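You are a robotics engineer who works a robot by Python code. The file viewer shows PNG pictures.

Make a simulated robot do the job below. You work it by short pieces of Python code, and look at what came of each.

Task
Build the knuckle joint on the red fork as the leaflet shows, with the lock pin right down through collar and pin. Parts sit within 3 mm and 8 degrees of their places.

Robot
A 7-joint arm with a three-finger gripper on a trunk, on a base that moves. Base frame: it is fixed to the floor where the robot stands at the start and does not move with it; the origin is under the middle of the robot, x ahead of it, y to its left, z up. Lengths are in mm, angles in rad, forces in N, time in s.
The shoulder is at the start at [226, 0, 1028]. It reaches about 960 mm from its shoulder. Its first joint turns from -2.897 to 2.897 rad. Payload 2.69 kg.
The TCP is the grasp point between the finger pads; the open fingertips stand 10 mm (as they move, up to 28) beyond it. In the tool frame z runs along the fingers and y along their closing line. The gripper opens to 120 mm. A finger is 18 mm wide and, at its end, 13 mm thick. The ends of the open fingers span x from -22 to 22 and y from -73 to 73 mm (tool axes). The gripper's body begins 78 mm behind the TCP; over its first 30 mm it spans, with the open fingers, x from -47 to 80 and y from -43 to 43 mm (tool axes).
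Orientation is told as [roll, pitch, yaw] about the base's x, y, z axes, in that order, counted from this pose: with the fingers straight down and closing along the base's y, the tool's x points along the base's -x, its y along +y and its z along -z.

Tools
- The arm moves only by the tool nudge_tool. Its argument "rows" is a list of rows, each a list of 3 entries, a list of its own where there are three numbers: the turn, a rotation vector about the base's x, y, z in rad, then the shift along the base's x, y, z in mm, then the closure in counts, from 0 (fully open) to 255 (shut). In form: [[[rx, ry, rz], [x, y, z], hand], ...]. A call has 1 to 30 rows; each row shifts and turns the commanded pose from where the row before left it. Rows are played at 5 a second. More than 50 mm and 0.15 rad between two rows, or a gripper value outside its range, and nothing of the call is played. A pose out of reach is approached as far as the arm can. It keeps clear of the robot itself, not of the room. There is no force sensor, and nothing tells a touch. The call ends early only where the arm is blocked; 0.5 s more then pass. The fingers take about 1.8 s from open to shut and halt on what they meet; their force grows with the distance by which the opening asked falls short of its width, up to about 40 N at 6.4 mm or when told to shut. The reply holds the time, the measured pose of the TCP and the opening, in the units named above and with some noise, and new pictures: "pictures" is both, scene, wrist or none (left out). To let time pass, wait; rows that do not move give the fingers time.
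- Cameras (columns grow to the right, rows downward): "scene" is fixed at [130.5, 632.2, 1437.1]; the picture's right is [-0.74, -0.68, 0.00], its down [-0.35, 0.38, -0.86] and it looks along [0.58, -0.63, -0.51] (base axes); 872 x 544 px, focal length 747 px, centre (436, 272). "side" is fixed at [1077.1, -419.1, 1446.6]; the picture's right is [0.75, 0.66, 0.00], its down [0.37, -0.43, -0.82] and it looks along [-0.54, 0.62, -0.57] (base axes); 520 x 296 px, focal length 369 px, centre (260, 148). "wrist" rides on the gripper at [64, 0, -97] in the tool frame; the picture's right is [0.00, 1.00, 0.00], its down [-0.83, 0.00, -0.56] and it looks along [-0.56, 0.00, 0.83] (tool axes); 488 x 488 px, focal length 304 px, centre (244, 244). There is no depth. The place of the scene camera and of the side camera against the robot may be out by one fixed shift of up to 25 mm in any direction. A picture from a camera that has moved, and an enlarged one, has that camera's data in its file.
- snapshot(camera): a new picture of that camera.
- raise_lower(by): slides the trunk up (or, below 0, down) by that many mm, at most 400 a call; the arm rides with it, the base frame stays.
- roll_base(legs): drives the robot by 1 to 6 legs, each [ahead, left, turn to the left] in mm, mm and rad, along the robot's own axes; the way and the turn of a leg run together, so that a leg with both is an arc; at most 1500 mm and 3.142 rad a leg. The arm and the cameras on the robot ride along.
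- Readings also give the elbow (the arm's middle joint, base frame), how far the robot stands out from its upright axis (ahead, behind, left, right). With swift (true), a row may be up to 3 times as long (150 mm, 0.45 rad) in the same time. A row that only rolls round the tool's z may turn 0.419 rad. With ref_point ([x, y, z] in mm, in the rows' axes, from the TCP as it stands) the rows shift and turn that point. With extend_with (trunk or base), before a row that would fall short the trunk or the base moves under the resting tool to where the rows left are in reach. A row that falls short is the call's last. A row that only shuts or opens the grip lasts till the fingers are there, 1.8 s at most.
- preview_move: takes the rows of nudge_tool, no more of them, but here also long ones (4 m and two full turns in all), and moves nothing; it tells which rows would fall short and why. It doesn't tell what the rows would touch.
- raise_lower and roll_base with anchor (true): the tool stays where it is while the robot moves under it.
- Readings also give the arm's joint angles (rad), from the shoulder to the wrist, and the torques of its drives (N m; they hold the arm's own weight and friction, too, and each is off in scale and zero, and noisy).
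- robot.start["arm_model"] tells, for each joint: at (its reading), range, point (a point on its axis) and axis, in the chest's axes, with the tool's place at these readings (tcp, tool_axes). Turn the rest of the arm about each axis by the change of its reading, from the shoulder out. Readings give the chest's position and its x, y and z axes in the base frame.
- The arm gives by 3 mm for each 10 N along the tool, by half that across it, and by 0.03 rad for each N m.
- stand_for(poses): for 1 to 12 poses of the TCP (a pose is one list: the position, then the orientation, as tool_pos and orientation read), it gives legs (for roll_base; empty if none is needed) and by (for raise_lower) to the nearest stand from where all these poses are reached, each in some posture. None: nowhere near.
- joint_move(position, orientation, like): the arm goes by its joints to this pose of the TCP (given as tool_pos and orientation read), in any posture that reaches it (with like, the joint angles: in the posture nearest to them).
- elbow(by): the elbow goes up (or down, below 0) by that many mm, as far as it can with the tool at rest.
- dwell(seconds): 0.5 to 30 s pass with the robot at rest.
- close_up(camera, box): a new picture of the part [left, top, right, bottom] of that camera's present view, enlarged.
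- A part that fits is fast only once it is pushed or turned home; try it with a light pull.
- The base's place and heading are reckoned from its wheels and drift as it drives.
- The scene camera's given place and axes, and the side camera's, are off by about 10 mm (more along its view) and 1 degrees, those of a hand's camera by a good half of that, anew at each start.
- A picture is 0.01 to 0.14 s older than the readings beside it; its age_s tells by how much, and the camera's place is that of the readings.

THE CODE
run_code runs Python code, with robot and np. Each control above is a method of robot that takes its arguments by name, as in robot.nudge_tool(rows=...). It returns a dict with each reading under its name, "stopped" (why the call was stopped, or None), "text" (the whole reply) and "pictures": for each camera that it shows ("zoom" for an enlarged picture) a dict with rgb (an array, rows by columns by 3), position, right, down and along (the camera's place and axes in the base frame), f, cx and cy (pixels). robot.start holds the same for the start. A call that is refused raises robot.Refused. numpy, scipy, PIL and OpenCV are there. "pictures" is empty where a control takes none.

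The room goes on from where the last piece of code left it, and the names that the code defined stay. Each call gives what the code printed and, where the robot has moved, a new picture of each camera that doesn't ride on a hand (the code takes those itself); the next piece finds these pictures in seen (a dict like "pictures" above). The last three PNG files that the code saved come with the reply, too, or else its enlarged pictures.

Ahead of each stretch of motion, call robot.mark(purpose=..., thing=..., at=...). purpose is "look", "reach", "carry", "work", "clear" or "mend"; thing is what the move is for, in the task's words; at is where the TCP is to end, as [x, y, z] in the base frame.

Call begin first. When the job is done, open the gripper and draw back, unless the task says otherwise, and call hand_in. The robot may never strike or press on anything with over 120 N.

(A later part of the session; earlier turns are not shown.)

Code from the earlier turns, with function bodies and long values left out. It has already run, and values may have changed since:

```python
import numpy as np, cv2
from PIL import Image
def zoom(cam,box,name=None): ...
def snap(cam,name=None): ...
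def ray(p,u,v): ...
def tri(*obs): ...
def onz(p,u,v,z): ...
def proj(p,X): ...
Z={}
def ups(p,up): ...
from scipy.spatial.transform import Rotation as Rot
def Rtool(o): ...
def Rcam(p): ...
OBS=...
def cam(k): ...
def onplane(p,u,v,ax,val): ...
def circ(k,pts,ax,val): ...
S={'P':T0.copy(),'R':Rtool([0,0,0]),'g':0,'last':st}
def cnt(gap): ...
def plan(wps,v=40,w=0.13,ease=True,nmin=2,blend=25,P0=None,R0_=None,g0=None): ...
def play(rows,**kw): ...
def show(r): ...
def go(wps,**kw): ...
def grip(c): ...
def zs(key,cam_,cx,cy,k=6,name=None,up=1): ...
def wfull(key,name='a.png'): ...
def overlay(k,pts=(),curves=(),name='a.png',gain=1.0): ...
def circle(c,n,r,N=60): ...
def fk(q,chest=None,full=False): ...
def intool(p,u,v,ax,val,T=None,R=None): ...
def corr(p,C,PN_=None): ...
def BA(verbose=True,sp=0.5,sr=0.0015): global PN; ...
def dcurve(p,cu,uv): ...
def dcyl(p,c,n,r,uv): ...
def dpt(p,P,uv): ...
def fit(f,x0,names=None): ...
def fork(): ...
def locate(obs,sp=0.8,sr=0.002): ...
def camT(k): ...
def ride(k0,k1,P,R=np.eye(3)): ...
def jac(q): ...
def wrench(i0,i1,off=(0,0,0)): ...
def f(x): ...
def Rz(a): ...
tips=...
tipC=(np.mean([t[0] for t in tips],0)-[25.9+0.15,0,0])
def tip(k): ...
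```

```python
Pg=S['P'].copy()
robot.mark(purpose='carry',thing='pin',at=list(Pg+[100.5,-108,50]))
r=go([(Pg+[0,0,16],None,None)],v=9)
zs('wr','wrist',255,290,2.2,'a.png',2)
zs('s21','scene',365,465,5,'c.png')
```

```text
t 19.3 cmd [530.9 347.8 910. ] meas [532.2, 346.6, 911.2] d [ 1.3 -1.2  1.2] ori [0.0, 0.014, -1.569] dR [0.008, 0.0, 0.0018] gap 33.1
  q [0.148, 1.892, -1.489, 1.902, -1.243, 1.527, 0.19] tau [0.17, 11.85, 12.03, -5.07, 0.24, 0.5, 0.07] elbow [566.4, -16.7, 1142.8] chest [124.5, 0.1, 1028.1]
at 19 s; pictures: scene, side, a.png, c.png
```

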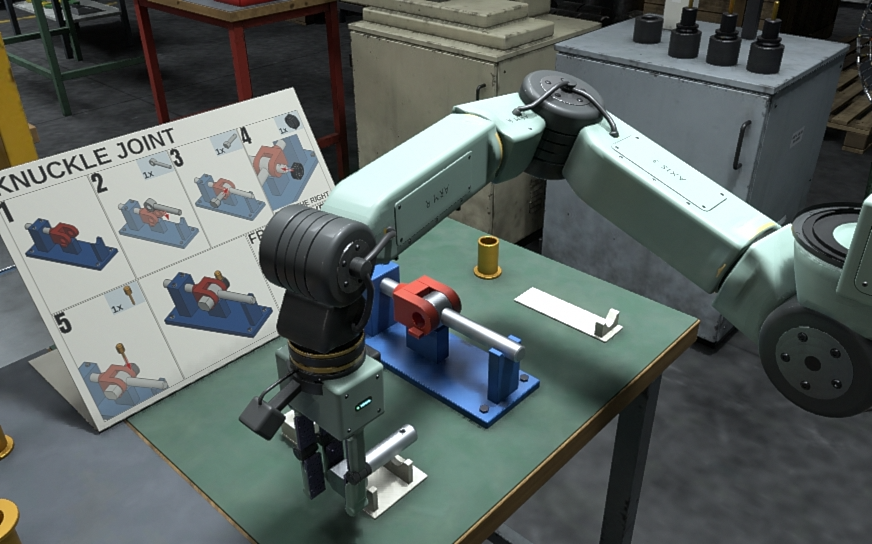

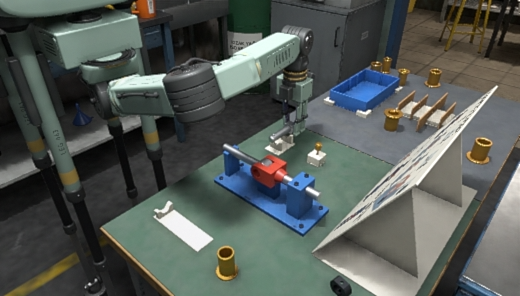

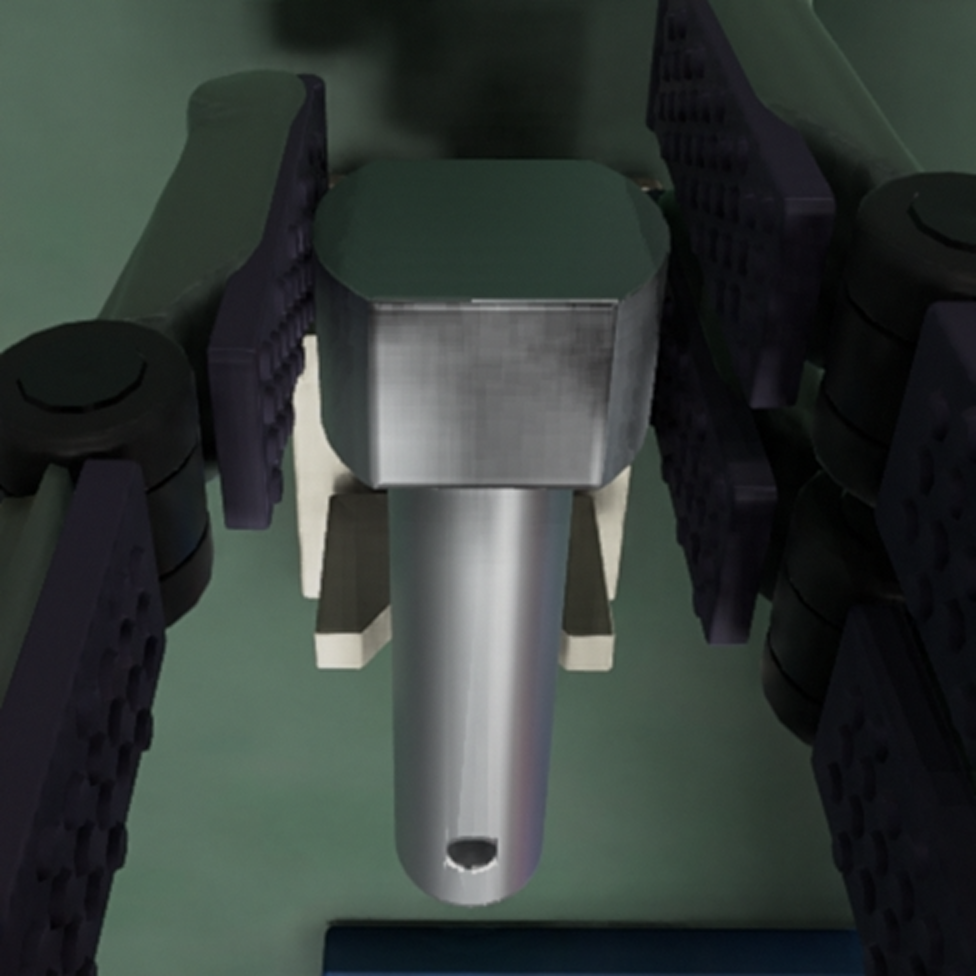

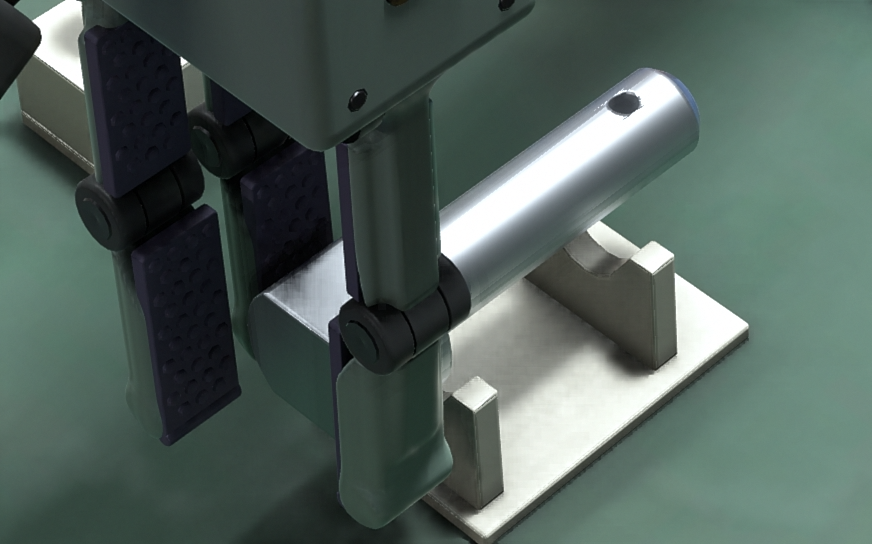

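```python
r=go([(Pg+[25,-30,52],None,None),(Pg+[96,-88,52],None,None),(Pg+[100.4,-106,50],None,None)],v=30,blend=15)
wfull('ws','a.png')
zs('wt','wrist',250,385,4,'b.png',2)
zs('s22','scene',405,330,6,'c.png')
```

```text
t 21.2 cmd [631.3 241.8 944. ] meas [634.1, 242.7, 945.8] d [2.8 0.9 1.8] ori [0.001, 0.008, -1.571] dR [0.002, -0.001, -0.0002] gap 33.1
  q [0.428, 1.881, -1.412, 1.82, -1.229, 1.634, -0.14] tau [0.38, 11.88, 12.22, -4.82, 0.0, 0.14, -0.03] elbow [550.6, -108.8, 1143.0] chest [124.5, 0.0, 1028.1]
at 21 s; pictures: scene, side, a.png, b.png, c.png
```

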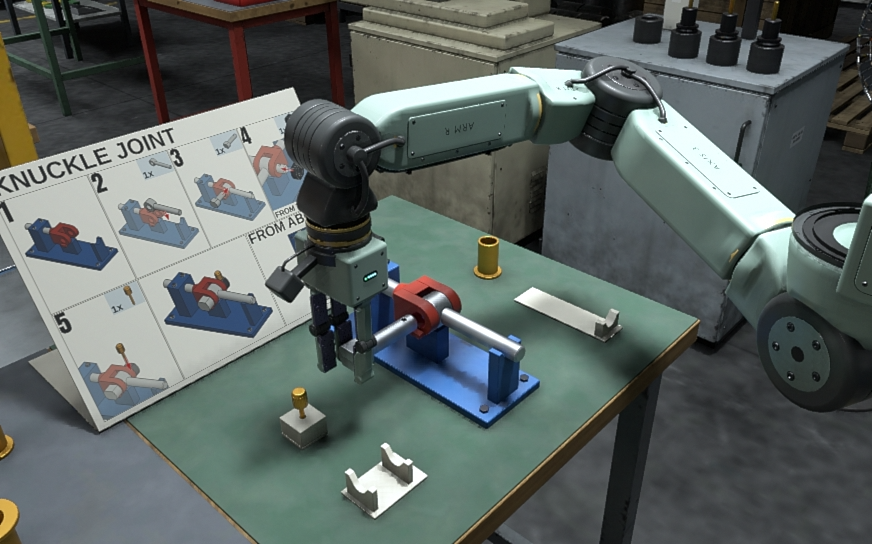

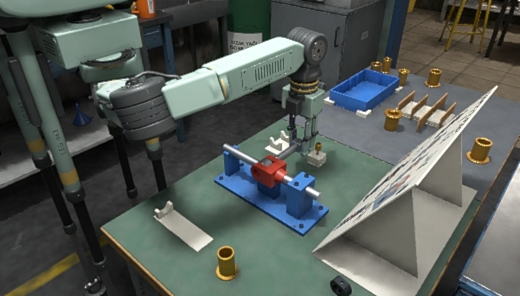

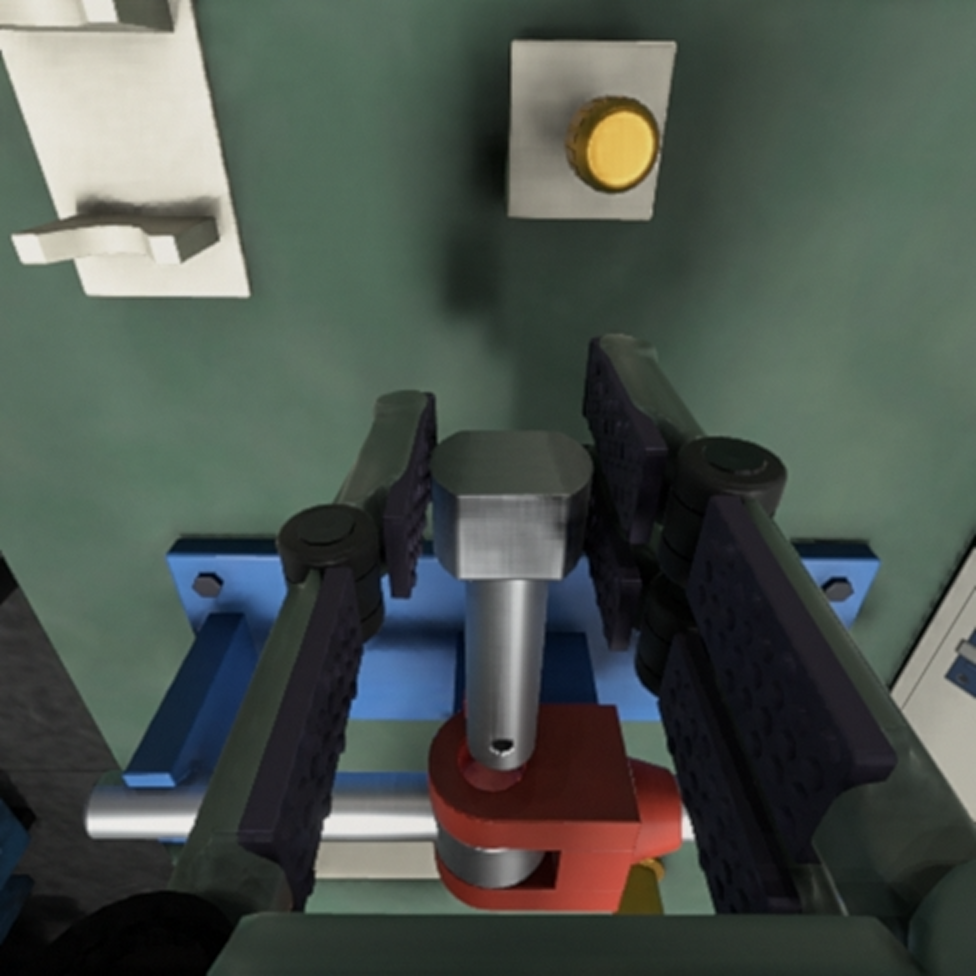

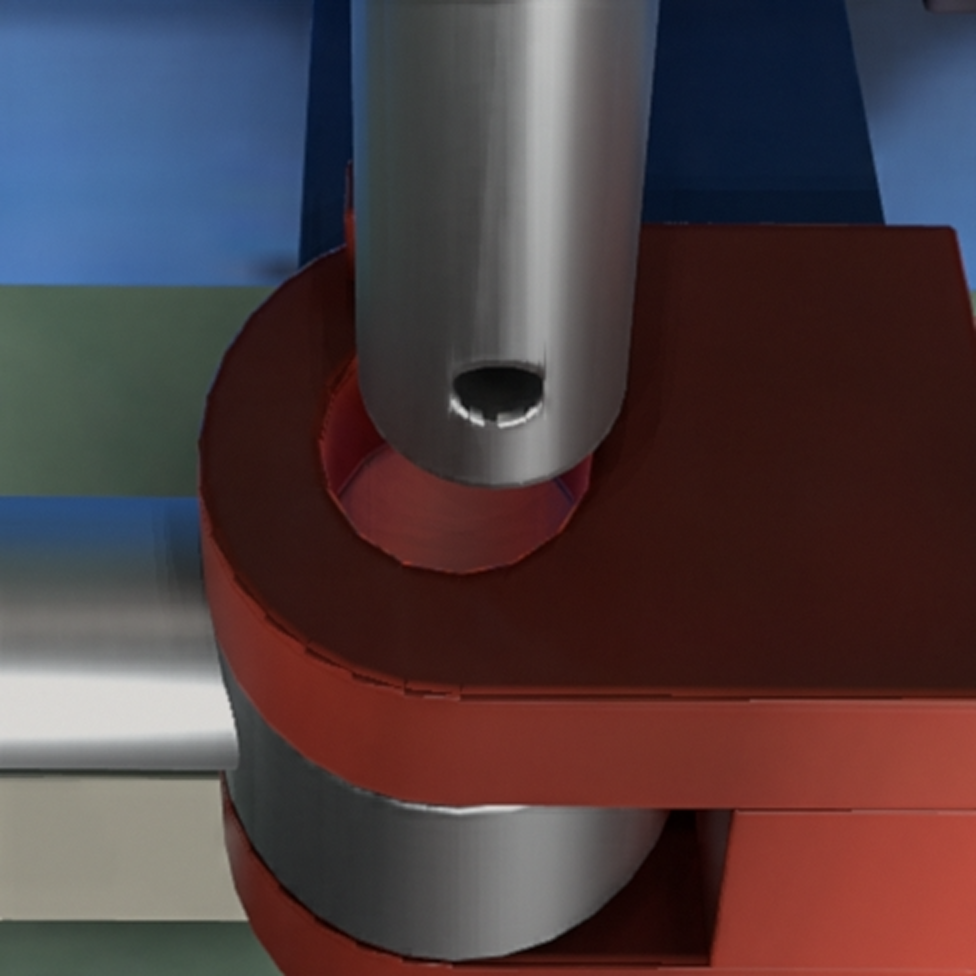

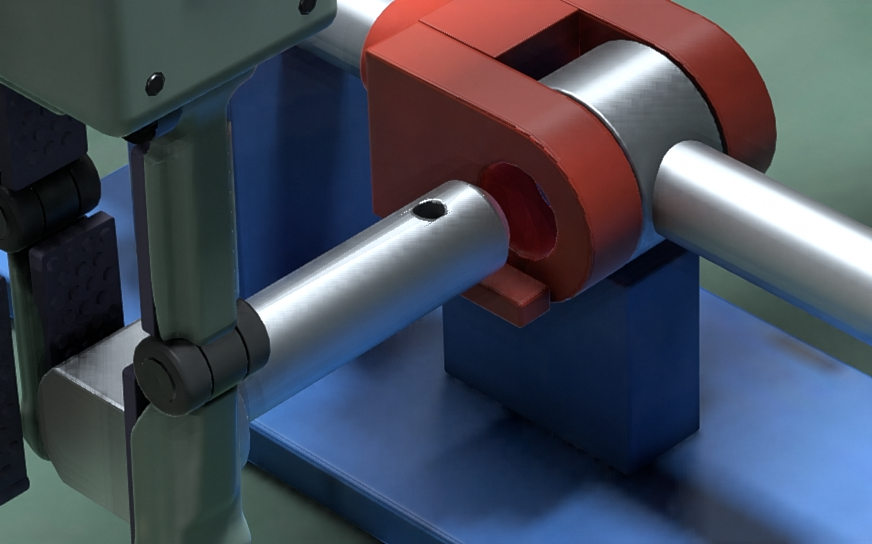

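```python
for n,o in {'B5':(207,584),'B3':(837,589),'P3':(166,555),'P1':(879,559),'F1':(640,822),'K1':(677,41),'K2':(511,40),'K3':(508,217),'K4':(652,219),'LK':(621,147),'PT1':(87,295),'R2':(21,263),'R3':(180,263),'V2':(122,773),'V1':(170,773)}.items(): OBS[n].append(('ws',)+o)
OBS['F4'].append(('wt',734,809));OBS['F3'].append(('wt',711,965))
OBS['F5']=[('s1',464,423),('s2',164,273),('wt',954,227),('s22',374,213)]
OBS['F1'].append(('s22',368,53))
for n,o in {'H1':(629,304),'H2':(379,303),'H3':(386,488),'H4':(606,491),'PH':(476,858),'R1':(299,428),'R2':(317,766),'R3':(635,770),'PT1':(304,674)}.items(): OBS[n].append(('wp',)+o)
C,X=BA()
def fork():
    yp=X['F1'][1];ym=X['F2'][1];yi=X['F3'][1]
    def f(x):
        c=lambda y:[x[0],y,x[1]]
        return [dcurve(cam('s2'),circle(c(yp),[0,1,0],x[2]),[(267,250),(292,222),(325,238),(346,280),(343,308),(322,323),(290,306),(272,277)]),
        dcurve(cam('s2'),circle(c(yi),[0,1,0],x[2]),[(406,168),(430,139),(460,153),(484,200),(480,225),(460,238),(428,220)]),
        dcurve(cam('d2'),circle(c(ym),[0,1,0],x[2]),[(530,328),(551,306),(585,322),(607,362),(605,392),(588,405),(552,386),(535,355)]),
        dcurve(cam('s2'),circle(c(yp),[0,1,0],x[3]),[(307,190),(345,220),(372,265),(383,310),(377,340),(360,358)]),
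        dcurve(cam('d2'),circle(c(ym),[0,1,0],x[3]),[(501,305),(512,277),(503,340),(520,378),(548,410)]),
        2*dcurve(cam('wt'),circle(c(yp),[0,1,0],x[2]),[(321,440),(330,490),(357,538),(410,567),(465,573),(520,562),(570,525),(590,480),(340,375)]),
        2*dcurve(cam('wt'),circle(c(yp),[0,1,0],x[3]),[(199,460),(210,385),(250,310),(300,267)])]
    x=fit(f,[632,931,11,19.5]);return np.array([x[0],(yp+ym)/2,x[1]])
FC=fork();print(FC,X['F1'],X['F2'],X['F5'])
Rh,hl,hf,rs,L,yh=16.93,22.0,12.97,9.9,77.5,63.2
def pinfit(wk_head,wk_tip,extra,x0):
    def f(x):
        c=x[:3];R=Rot.from_rotvec(x[3:6]).as_matrix();ex,ey,ez=R.T;a=np.sqrt(Rh**2-hf**2);w=cam(wk_head);t=cam(wk_tip)
        return [dpt(w,c+hl*ey+a*ex+hf*ez,[621,301]),dpt(w,c+hl*ey-a*ex+hf*ez,[372,299]),dpt(w,c-a*ex+hf*ez+.5*ey,[379,486]),dpt(w,c+a*ex+hf*ez+.5*ey,[602,488]),
         dpt(w,c+hl*ey+a*ex-hf*ez,[592,160]),dpt(w,c+hl*ey-a*ex-hf*ez,[378,159]),
         2*dcyl(t,c,ey,rs,[(351,20),(358,340),(659,20),(630,360)]),dpt(t,c-yh*ey+rs*ez*.98,[497,394])]+extra(c,ex,ey,ez)
    return fit(f,x0)
zs('wu','wrist',255,290,2.2,'a.png',2)
def ex_(c,ex,ey,ez):
    s=cam('s22');a=np.sqrt(Rh**2-hf**2)
    return [dcyl(s,c,ey,rs,[(255,295),(440,185),(262,412),(495,270)]),dpt(s,c-yh*ey+rs*ez*.98,[430,209]),dpt(s,c+hl*ey+a*ex+hf*ez,[53,369])]
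xq=pinfit('wu','wt',ex_,[634,222,931,0,0,0])
Rq=Rot.from_rotvec(xq[3:]).as_matrix();print('tip',xq[:3]-L*Rq[:,1],'head',xq[:3],'FC',FC)
```

```text
cost 50.49824810646424 504
[[-5.5586, 14.9706, -15.9088, -0.0008, -0.0099, 0.005], [8.185, -6.9452, 17.7157, 0.0066, -0.0041, 0.0012], [-5.9488, -3.5403, -0.7579, -0.0018, 0.0044, -0.0053]]
[ -6.22  16.46  -4.36  60.55   9.85 -36.81   8.83  12.61]
[(('BU', 'wf'), -3.1), (('fing', 'w5', -1, -1, 0), -1.9)]
pose 0 [ 0.31 -0.03 -0.29] [0.0002, 0.001, 0.0005]
pose 1 [0.17 0.22 0.16] [-0.0003, 0.0001, 0.0]
pose 2 [-0.46 -0.21  0.1 ] [0.0003, -0.0003, -0.0003]
pose 3 [-0.24 -0.01 -0.08] [-0.0002, -0.0007, -0.001]
pose 9 [ 0.13 -0.12 -0.01] [0.0, 0.0, 0.0012]
pose 10 [-0.95  0.39 -0.38] [-0.0005, -0.0006, -0.0002]
pose 13 [ 0.82 -0.28  0.53] [0.0003, 0.0006, -0.0003]
fit [632.193, 931.349, 10.848, 19.918]
 res [[0.5, -0.2, 0.1, -0.3, -0.6, 0.4, 0.8, 0.7], [0.0, 0.1, 0.2, -0.1, -0.3, 0.1, 0.1], [-0.5, -0.4, -0.2, 0.4, 0.5, -0.5, -0.7, -0.3], [-0.5, -0.2, -0.2, 0.0, -0.1, -0.2], [0.2, -0.2, -0.0, 0.1, 0.5], [-0.5, -0.3, 0.7, 0.3, -0.1, 0.1, 0.0, -0.7, -0.3], [0.0, 0.1, 0.4, 0.0]]
[632.19 110.17 931.35] [673.77 137.39 951.01] [674.03  82.96 950.99] [673.9  137.35 911.79]
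fit [634.277, 222.872, 932.912, 0.003, 0.005, 0.003]
 res [[0.1, 0.0], [-0.1, 0.1], [-0.4, 0.0], [0.1, -0.1], [-0.1, -0.0], [0.2, -0.1], [0.4, 0.0, 0.2, 0.3], [0.2, 0.0], [-0.1, -0.1, -0.3, -0.0], [-0.3, -0.1], [0.2, -0.1]]
tip [634.48 145.37 932.71] head [634.28 222.87 932.91] FC [632.19 110.17 931.35]
at 21 s; pictures: a.png
```

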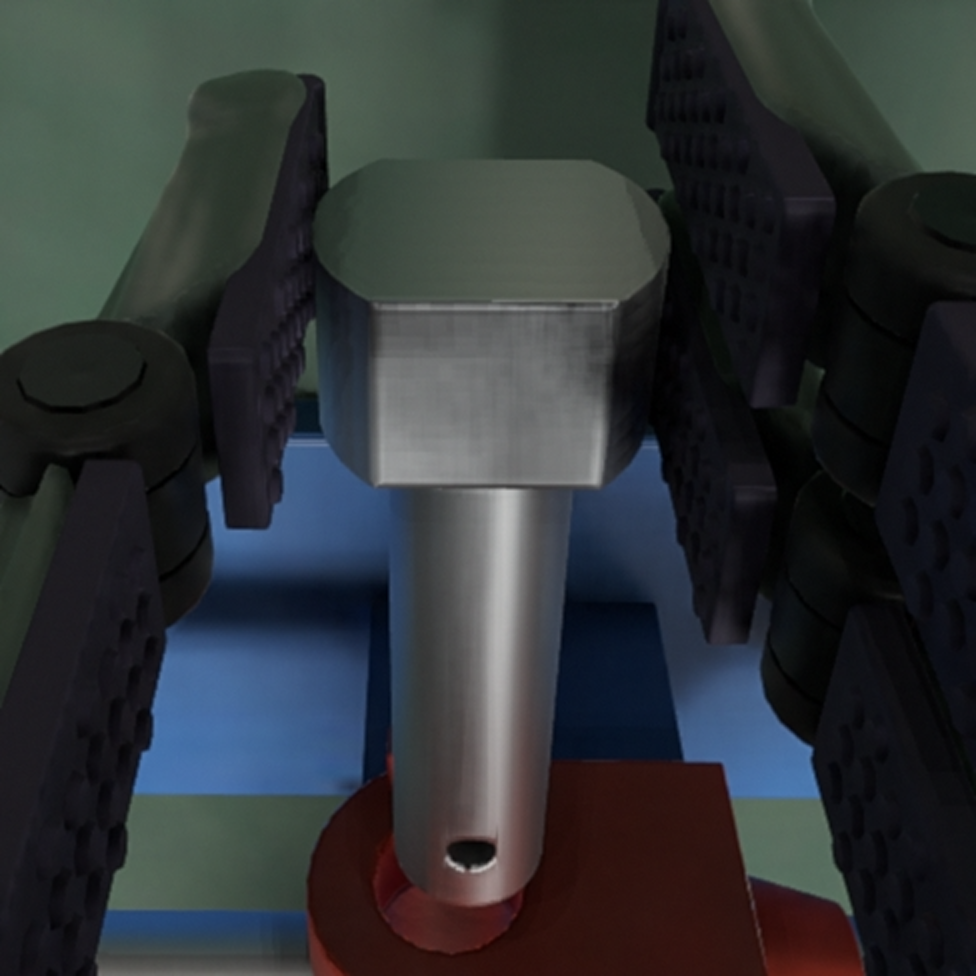

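```python
robot.mark(purpose='work',thing='pin',at=list(S['P']+[-2.3,-85.5,-1.5]))
P1=S['P']+[-2.3,-4,-1.5];R1=Rot.from_rotvec([-0.002,-0.004,-0.002]).as_matrix()@S['R']
r=go([(P1,R1,None),(P1+[0,-14,0],None,None)],v=5,blend=0)
print(wrench(-2,-1,(0,-100,-14)))
zs('wv','wrist',250,385,4,'b.png',2)
zs('s23','scene',405,330,6,'c.png')
```

```text
t 22.6 cmd [629.  223.8 942.5] meas [631.1, 224.8, 943.9] d [2.1 1.  1.4] ori [0.006, 0.003, -1.569] dR [-0.001, -0.002, 0.0038] gap 33.1
  q [0.478, 1.881, -1.401, 1.866, -1.23, 1.634, -0.148] tau [1.25, 10.85, 12.11, -4.96, 0.1, 0.19, -0.03] elbow [544.2, -125.5, 1142.3] chest [124.5, 0.1, 1028.1]
(array([-0.25, -0.91, -1.74]), array([ 0.53, -0.52,  0.57, -0.34,  0.05, -0.01, -0.03]))
at 23 s; pictures: scene, side, b.png, c.png
```

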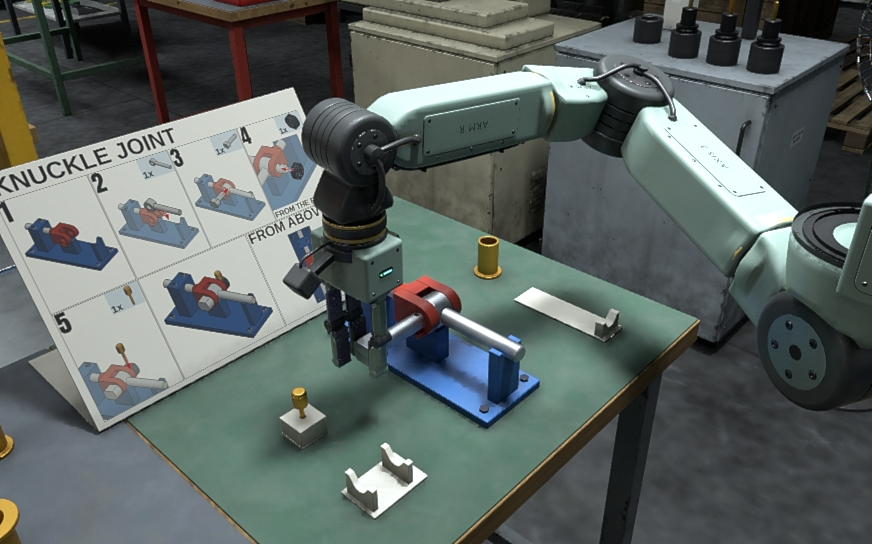

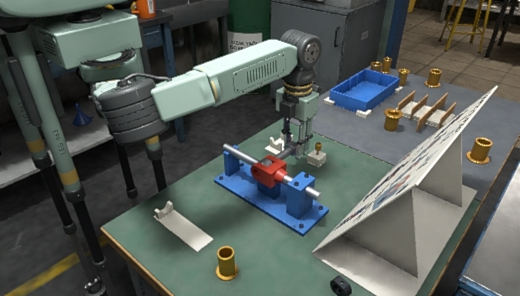

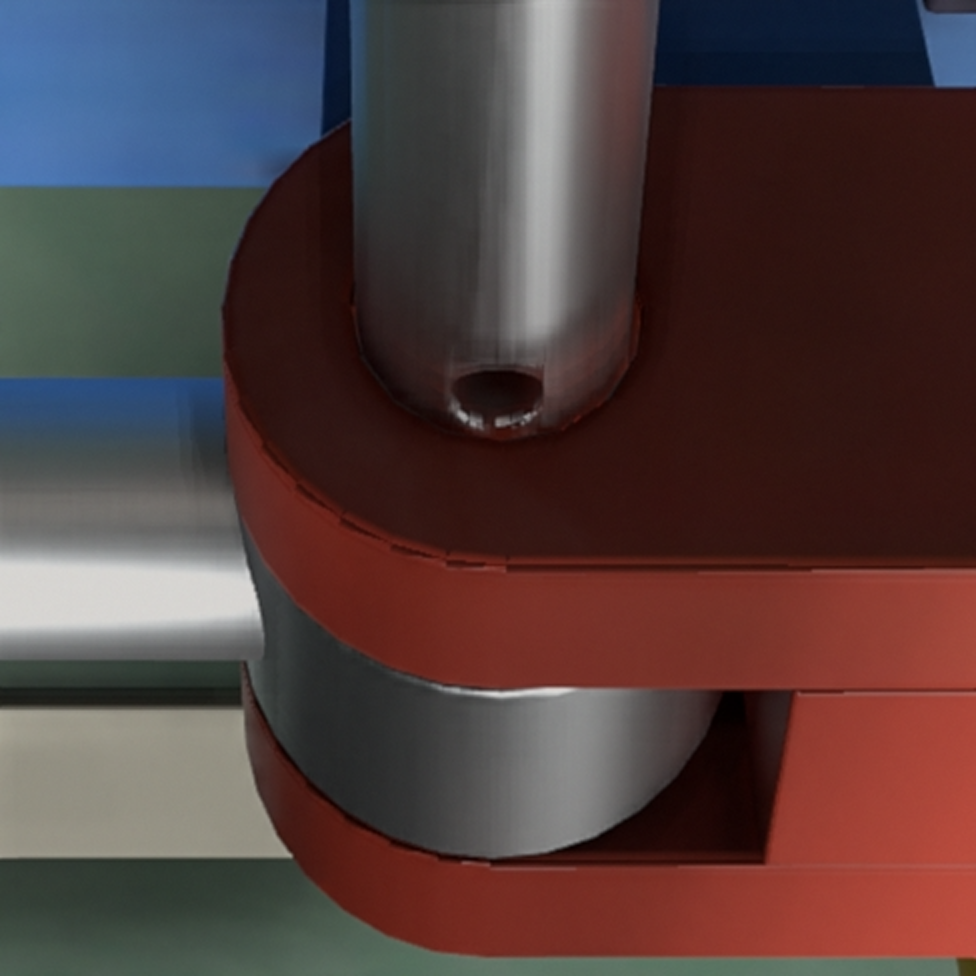

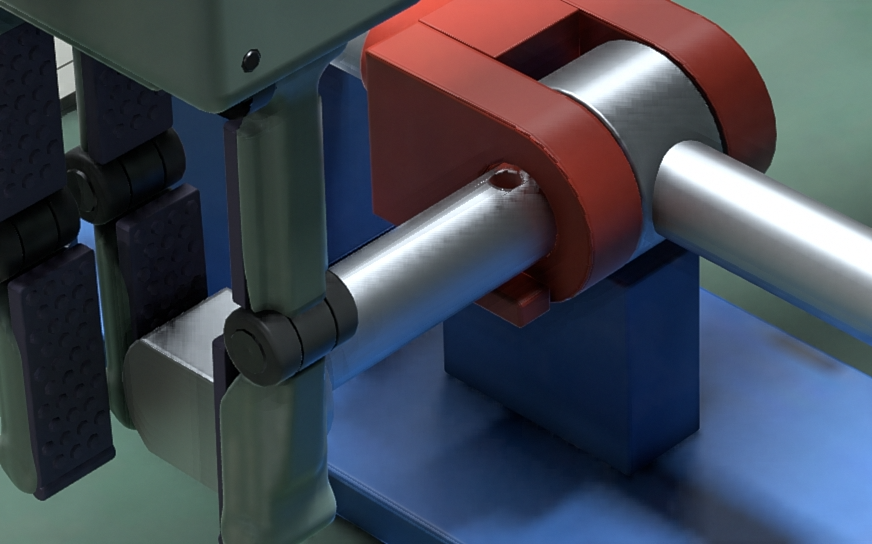

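```python
r=go([(S['P']+[0.1,-20,0.3],None,None)],v=7)
print(wrench(12,-1,(0,-100,-14)))
zs('ww','wrist',250,350,3,'b.png',2)
zs('s24','scene',405,330,6,'c.png')
```

```text
t 24.0 cmd [629.1 203.8 942.8] meas [630.3, 205.1, 943.1] d [1.2 1.3 0.3] ori [0.011, 0.002, -1.562] dR [-0.002, -0.007, 0.0107] gap 33.1
  q [0.536, 1.876, -1.386, 1.902, -1.23, 1.637, -0.173] tau [0.48, 10.52, 11.07, -3.15, 0.79, 0.29, 0.3] elbow [537.2, -143.9, 1142.7] chest [124.5, 0.1, 1028.1]
(array([-3.42, -1.36, -3.5 ]), array([-0.09, -0.11,  0.17,  0.6 , -0.03,  0.02, -0.01]))
at 24 s; pictures: scene, side, b.png, c.png
```

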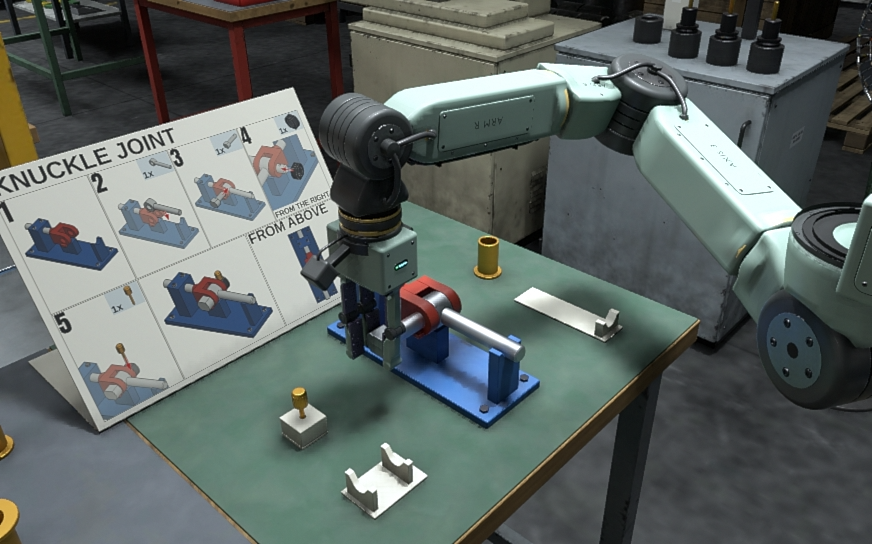

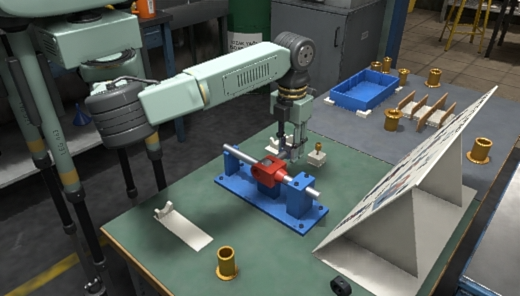

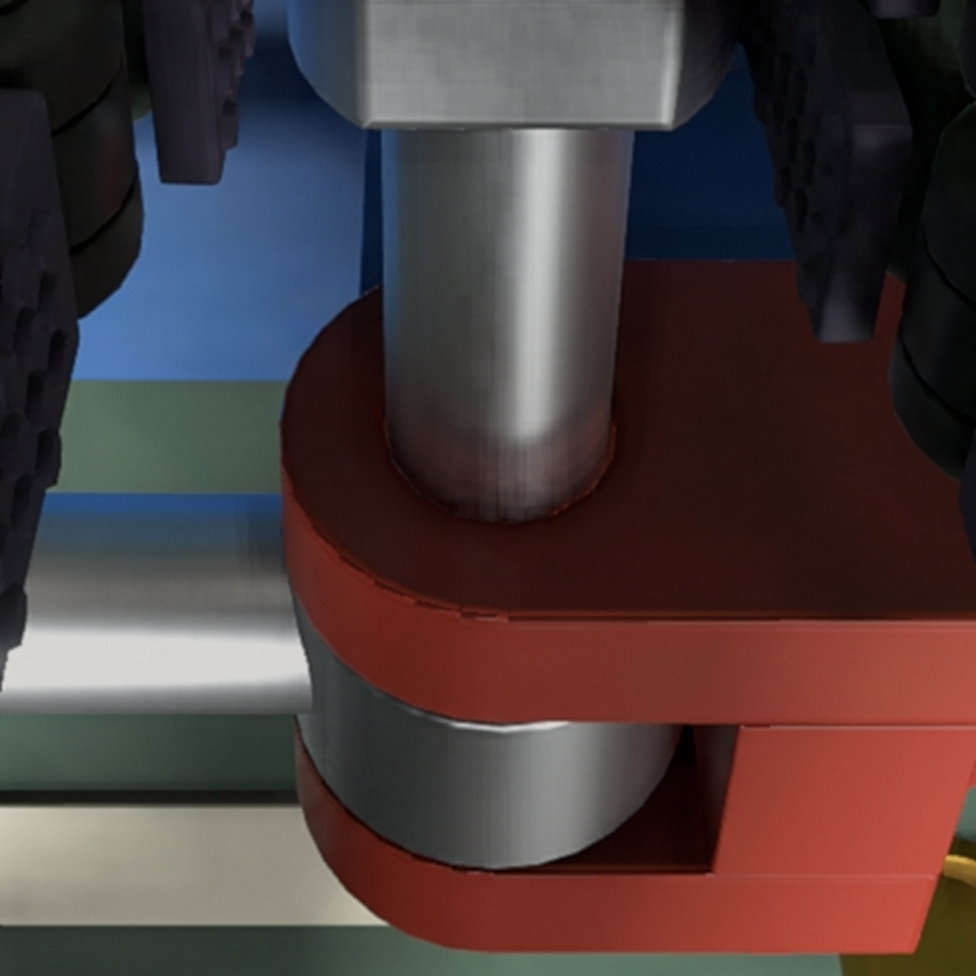

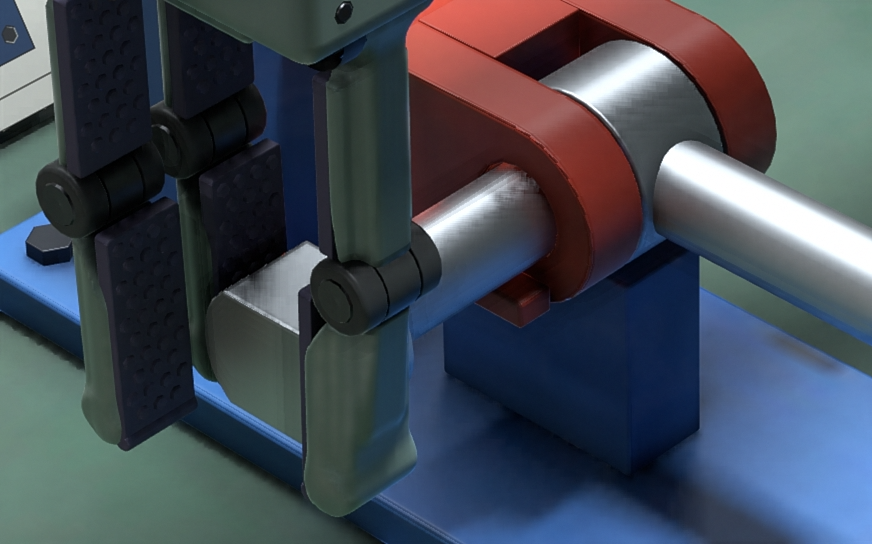

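```python
r=go([(S['P']+[1.3,-7,0.7],None,None),(S['P']+[1.4,-43.5,0.7],None,None)],v=8,blend=0)
print(wrench(12,-1,(0,-60,-14)))
zs('wx','wrist',260,335,2.6,'b.png',2)
zs('d24','side',268,165,7,'c.png',2)
```

```text
t 26.0 cmd [630.5  160.29 943.5 ] meas [632.3, 159.9, 944.9] d [ 1.8  -0.39  1.4 ] ori [0.007, 0.004, -1.571] dR [0.0, -0.003, 0.0017] gap 33.1
  q [0.658, 1.861, -1.354, 1.96, -1.225, 1.646, -0.223] tau [-0.47, 10.5, 11.6, -5.11, 0.09, 0.15, 0.02] elbow [518.6, -184.4, 1137.7] chest [124.4, 0.0, 1028.1]
(array([-0.37, -0.1 , -2.31]), array([-0.85, -0.76,  0.13, -0.62, -0.03,  0.1 ,  0.03]))
at 26 s; pictures: scene, side, b.png, c.png
```

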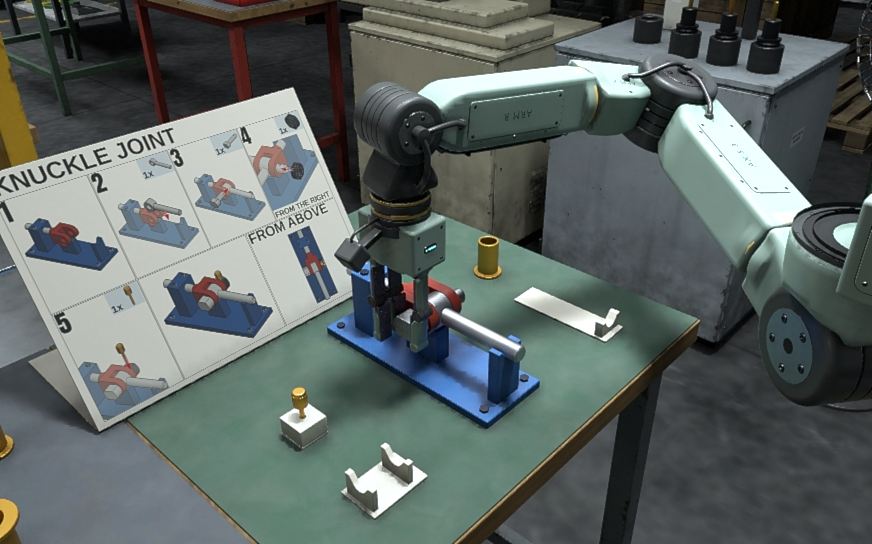

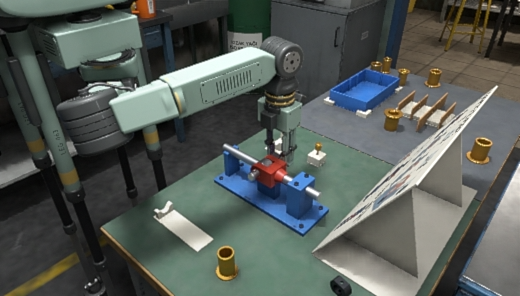

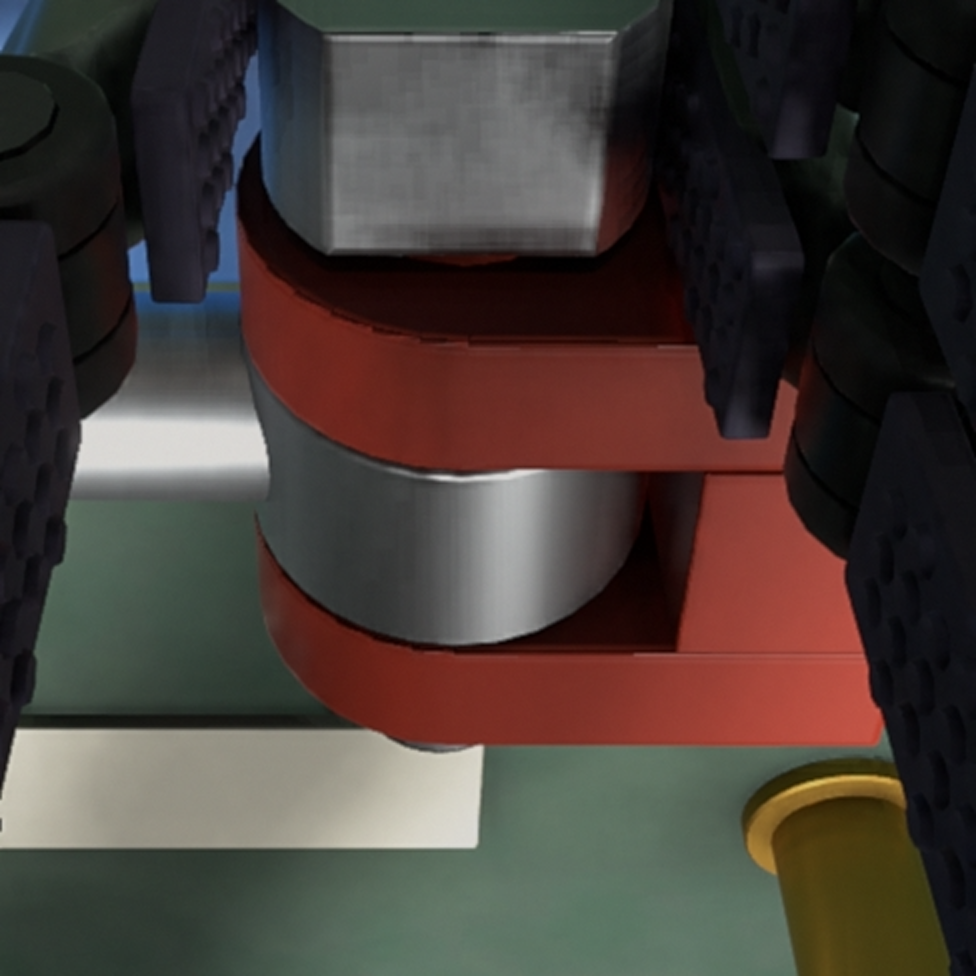

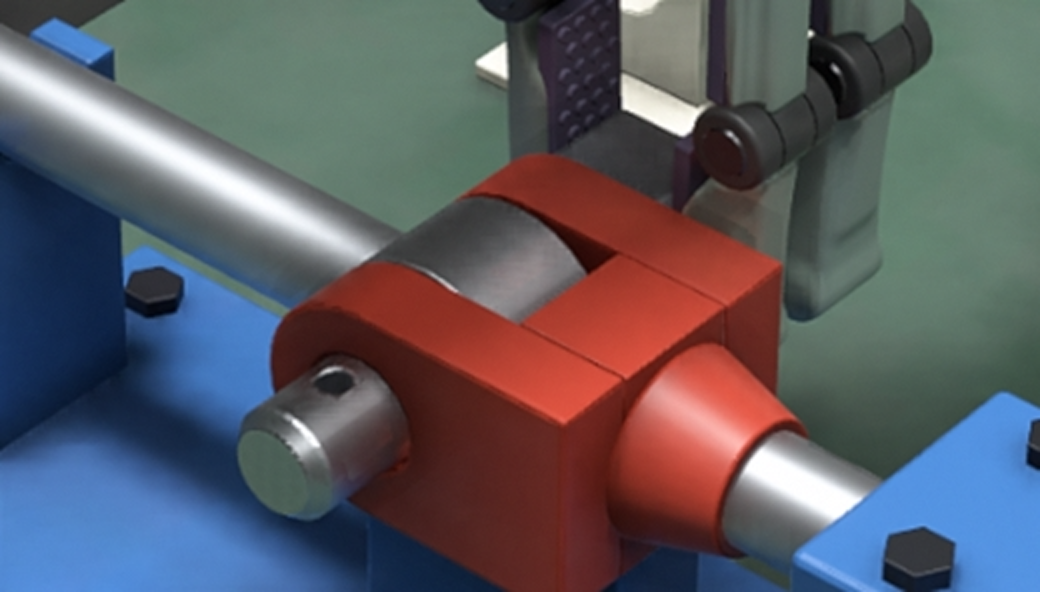

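```python
print('hole now',onz(cam('d24'),333,381,FC[2]+9.5),'home',X['F1'][1]-yh)
r=go([(S['P']+[0,-5.8,0],None,None)],v=2.5)
print(wrench(-2,-1,(0,-22,-14)))
zs('wy','wrist',260,335,2.6,'b.png',2)
zs('d25','side',268,165,7,'c.png',2)
```

```text
hole now [631.43  77.32 940.85] home 74.18581945091752
t 27.2 cmd [630.5 154.5 943.5] meas [630.9, 158.5, 945.0] d [0.4 4.  1.5] ori [0.007, 0.008, -1.562] dR [0.004, -0.003, 0.0107] gap 33.1
  q [0.668, 1.859, -1.351, 1.965, -1.225, 1.644, -0.236] tau [4.58, 11.1, 9.57, -4.83, -0.35, 1.79, 0.21] elbow [515.7, -185.6, 1135.5] chest [125.8, -0.2, 1028.9]
(array([ 0.31, -7.72, -1.67]), array([ 1.88,  0.5 , -0.01,  0.45,  0.06, -0.19,  0.2 ]))
at 27 s; pictures: scene, side, b.png, c.png
```

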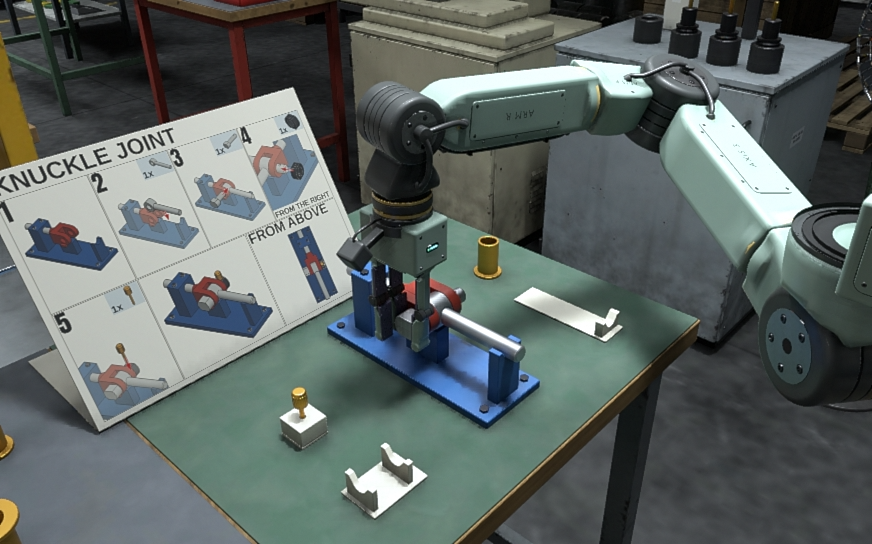

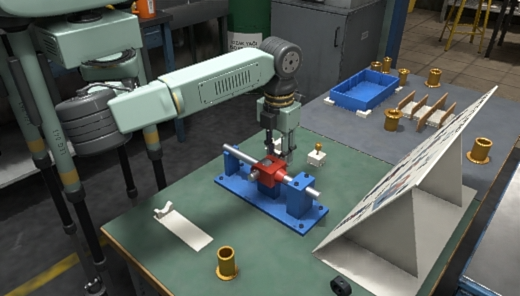

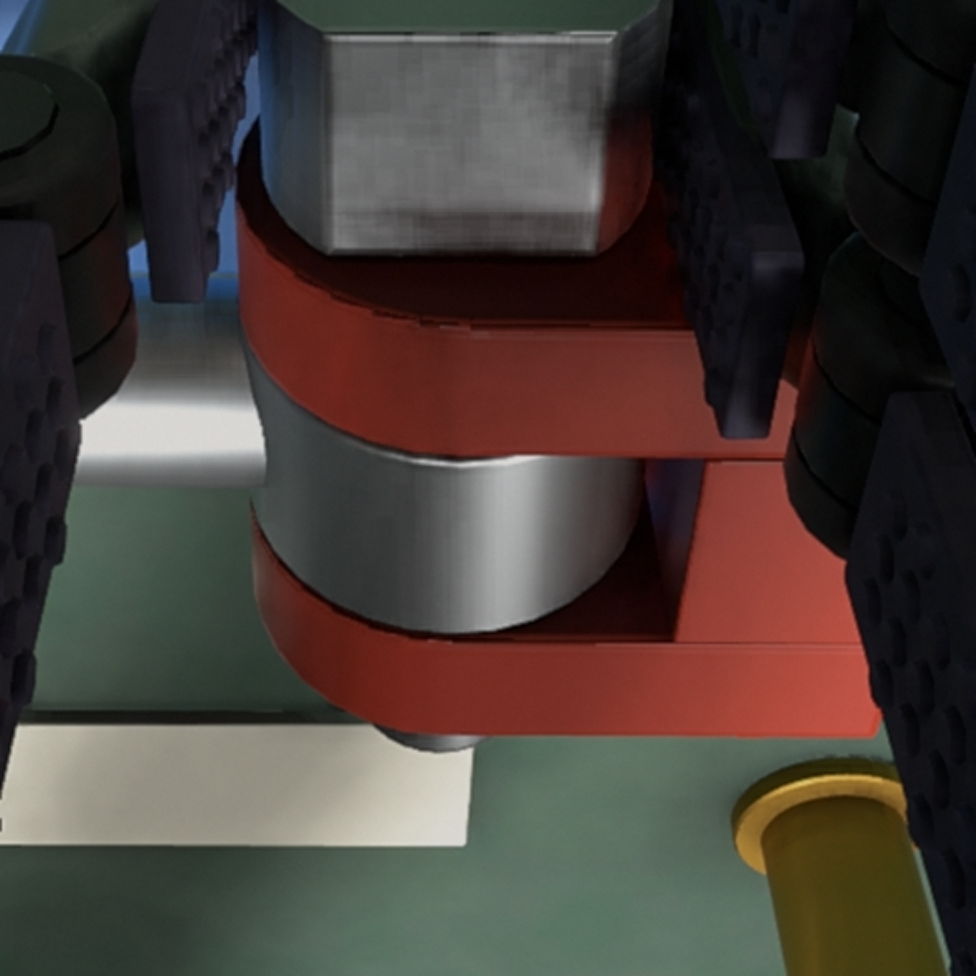

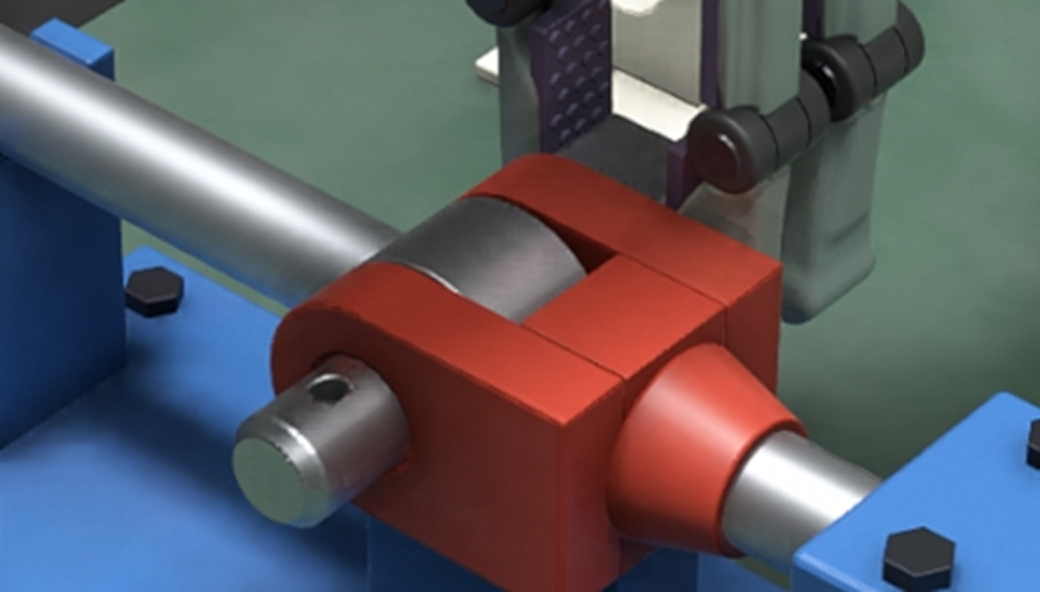

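```python
print('hole now',onz(cam('d25'),328,388,FC[2]+9.5),'home',X['F1'][1]-yh)
print('tip',onplane(cam('d25'),266,479,0,FC[0]),onplane(cam('d24'),272,473,0,FC[0]))
locate([('wy','F4',707,461),('wy','F3',675,642),('wy','F2',874,738)])
P,R=ride('wu','wy',xq[:3],Rq);print(P,np.round(Rot.from_matrix(R).as_rotvec(),4).tolist())
w=cam('wy');print('cheek edge',onz(w,600,323,951.0),'head edge',onz(w,460,254,FC[2]+hf))
zs('s26','scene',412,322,8,'a.png')
zs('wz','wrist',275,290,6,'b.png',2)
im=np.clip(Z['wz']['rgb'].astype(float)*2.2,0,255).astype(np.uint8);Image.fromarray(im).save('b.png')
```

```text
hole now [632.05  75.46 940.85] home 74.18581945091752
tip [632.19  60.64 931.52] [632.19  62.04 931.88]
locate [ 0.34 -0.99  0.33] [0.0011, 0.0003, -0.0006] [-0.0, 0.1, -0.0, 0.0, 0.1, -0.2]
[631.92 138.03 931.  ] [0.0013, -0.0007, 0.0129]
cheek edge [642.26 137.71 951.  ] head edge [631.6  138.65 944.32]
at 27 s; pictures: a.png, b.png
```

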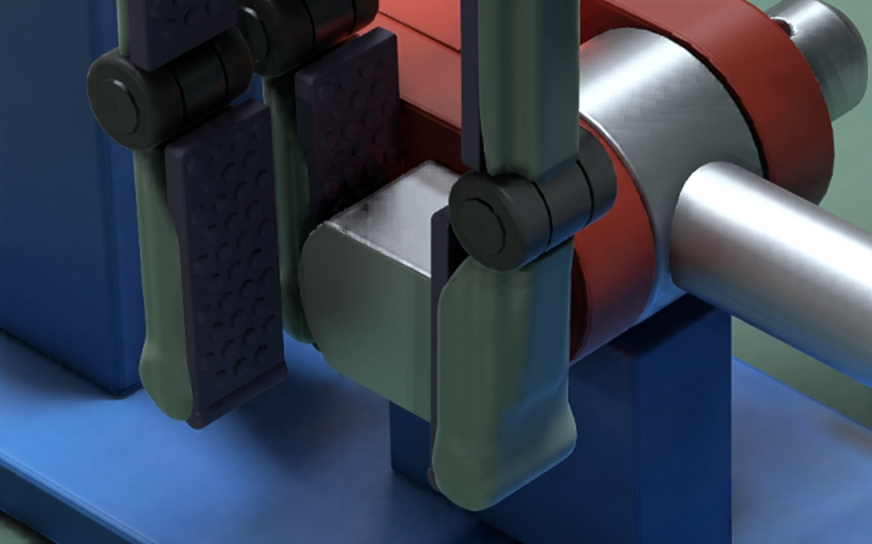

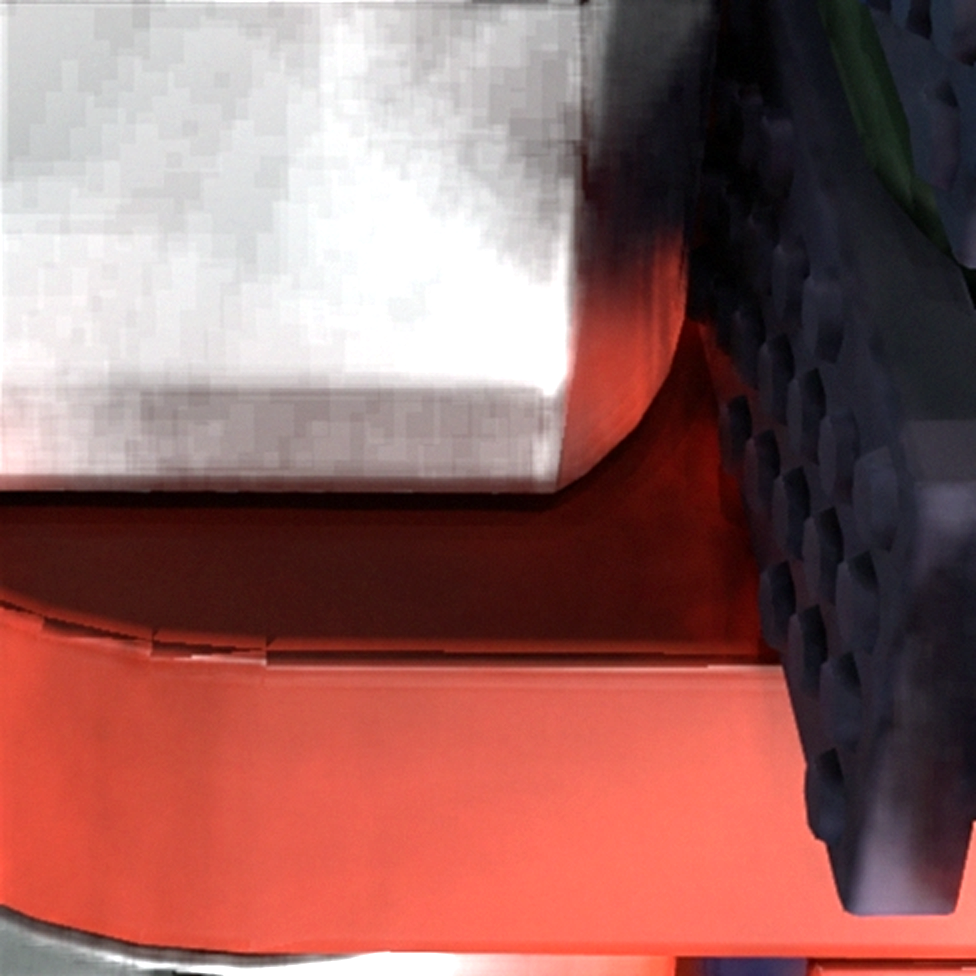

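```python
robot.mark(purpose='work',thing='pin',at=list(S['P']+[0,3,0]))
rows=[[[0,0,0],[0,3.2,0],cnt(26)],[[0,0,0],[0,0,0],cnt(38)],[[0,0,0],[0,3.0,0],cnt(38)],[[0,0,0],[0,0,0],cnt(26)],[[0,0,0],[0,-2.2,0],cnt(26)],[[0,0,0],[0,-2.2,0],cnt(26)]]
r=play(rows)
print(wrench(15,-1,(0,-22,-14)))
zs('wy2','wrist',260,335,2.6,'b.png',2)
zs('d26','side',268,165,7,'c.png',2)
```

```text
t 29.8 cmd [630.5 156.3 943.5] meas [631.1, 159.0, 945.2] d [0.6 2.7 1.7] ori [0.007, 0.006, -1.568] dR [0.002, -0.003, 0.0047] gap 33.1
  q [0.665, 1.861, -1.353, 1.963, -1.225, 1.646, -0.229] tau [1.48, 10.53, 9.78, -2.93, 0.59, 1.0, 0.12] elbow [516.4, -184.7, 1139.3] chest [125.7, -0.6, 1028.9]
(array([-2.89, -3.51, -3.03]), array([ 0.92,  0.75, -0.06,  1.09, -0.02, -0.11,  0.04]))
at 30 s; pictures: scene, side, b.png, c.png
```

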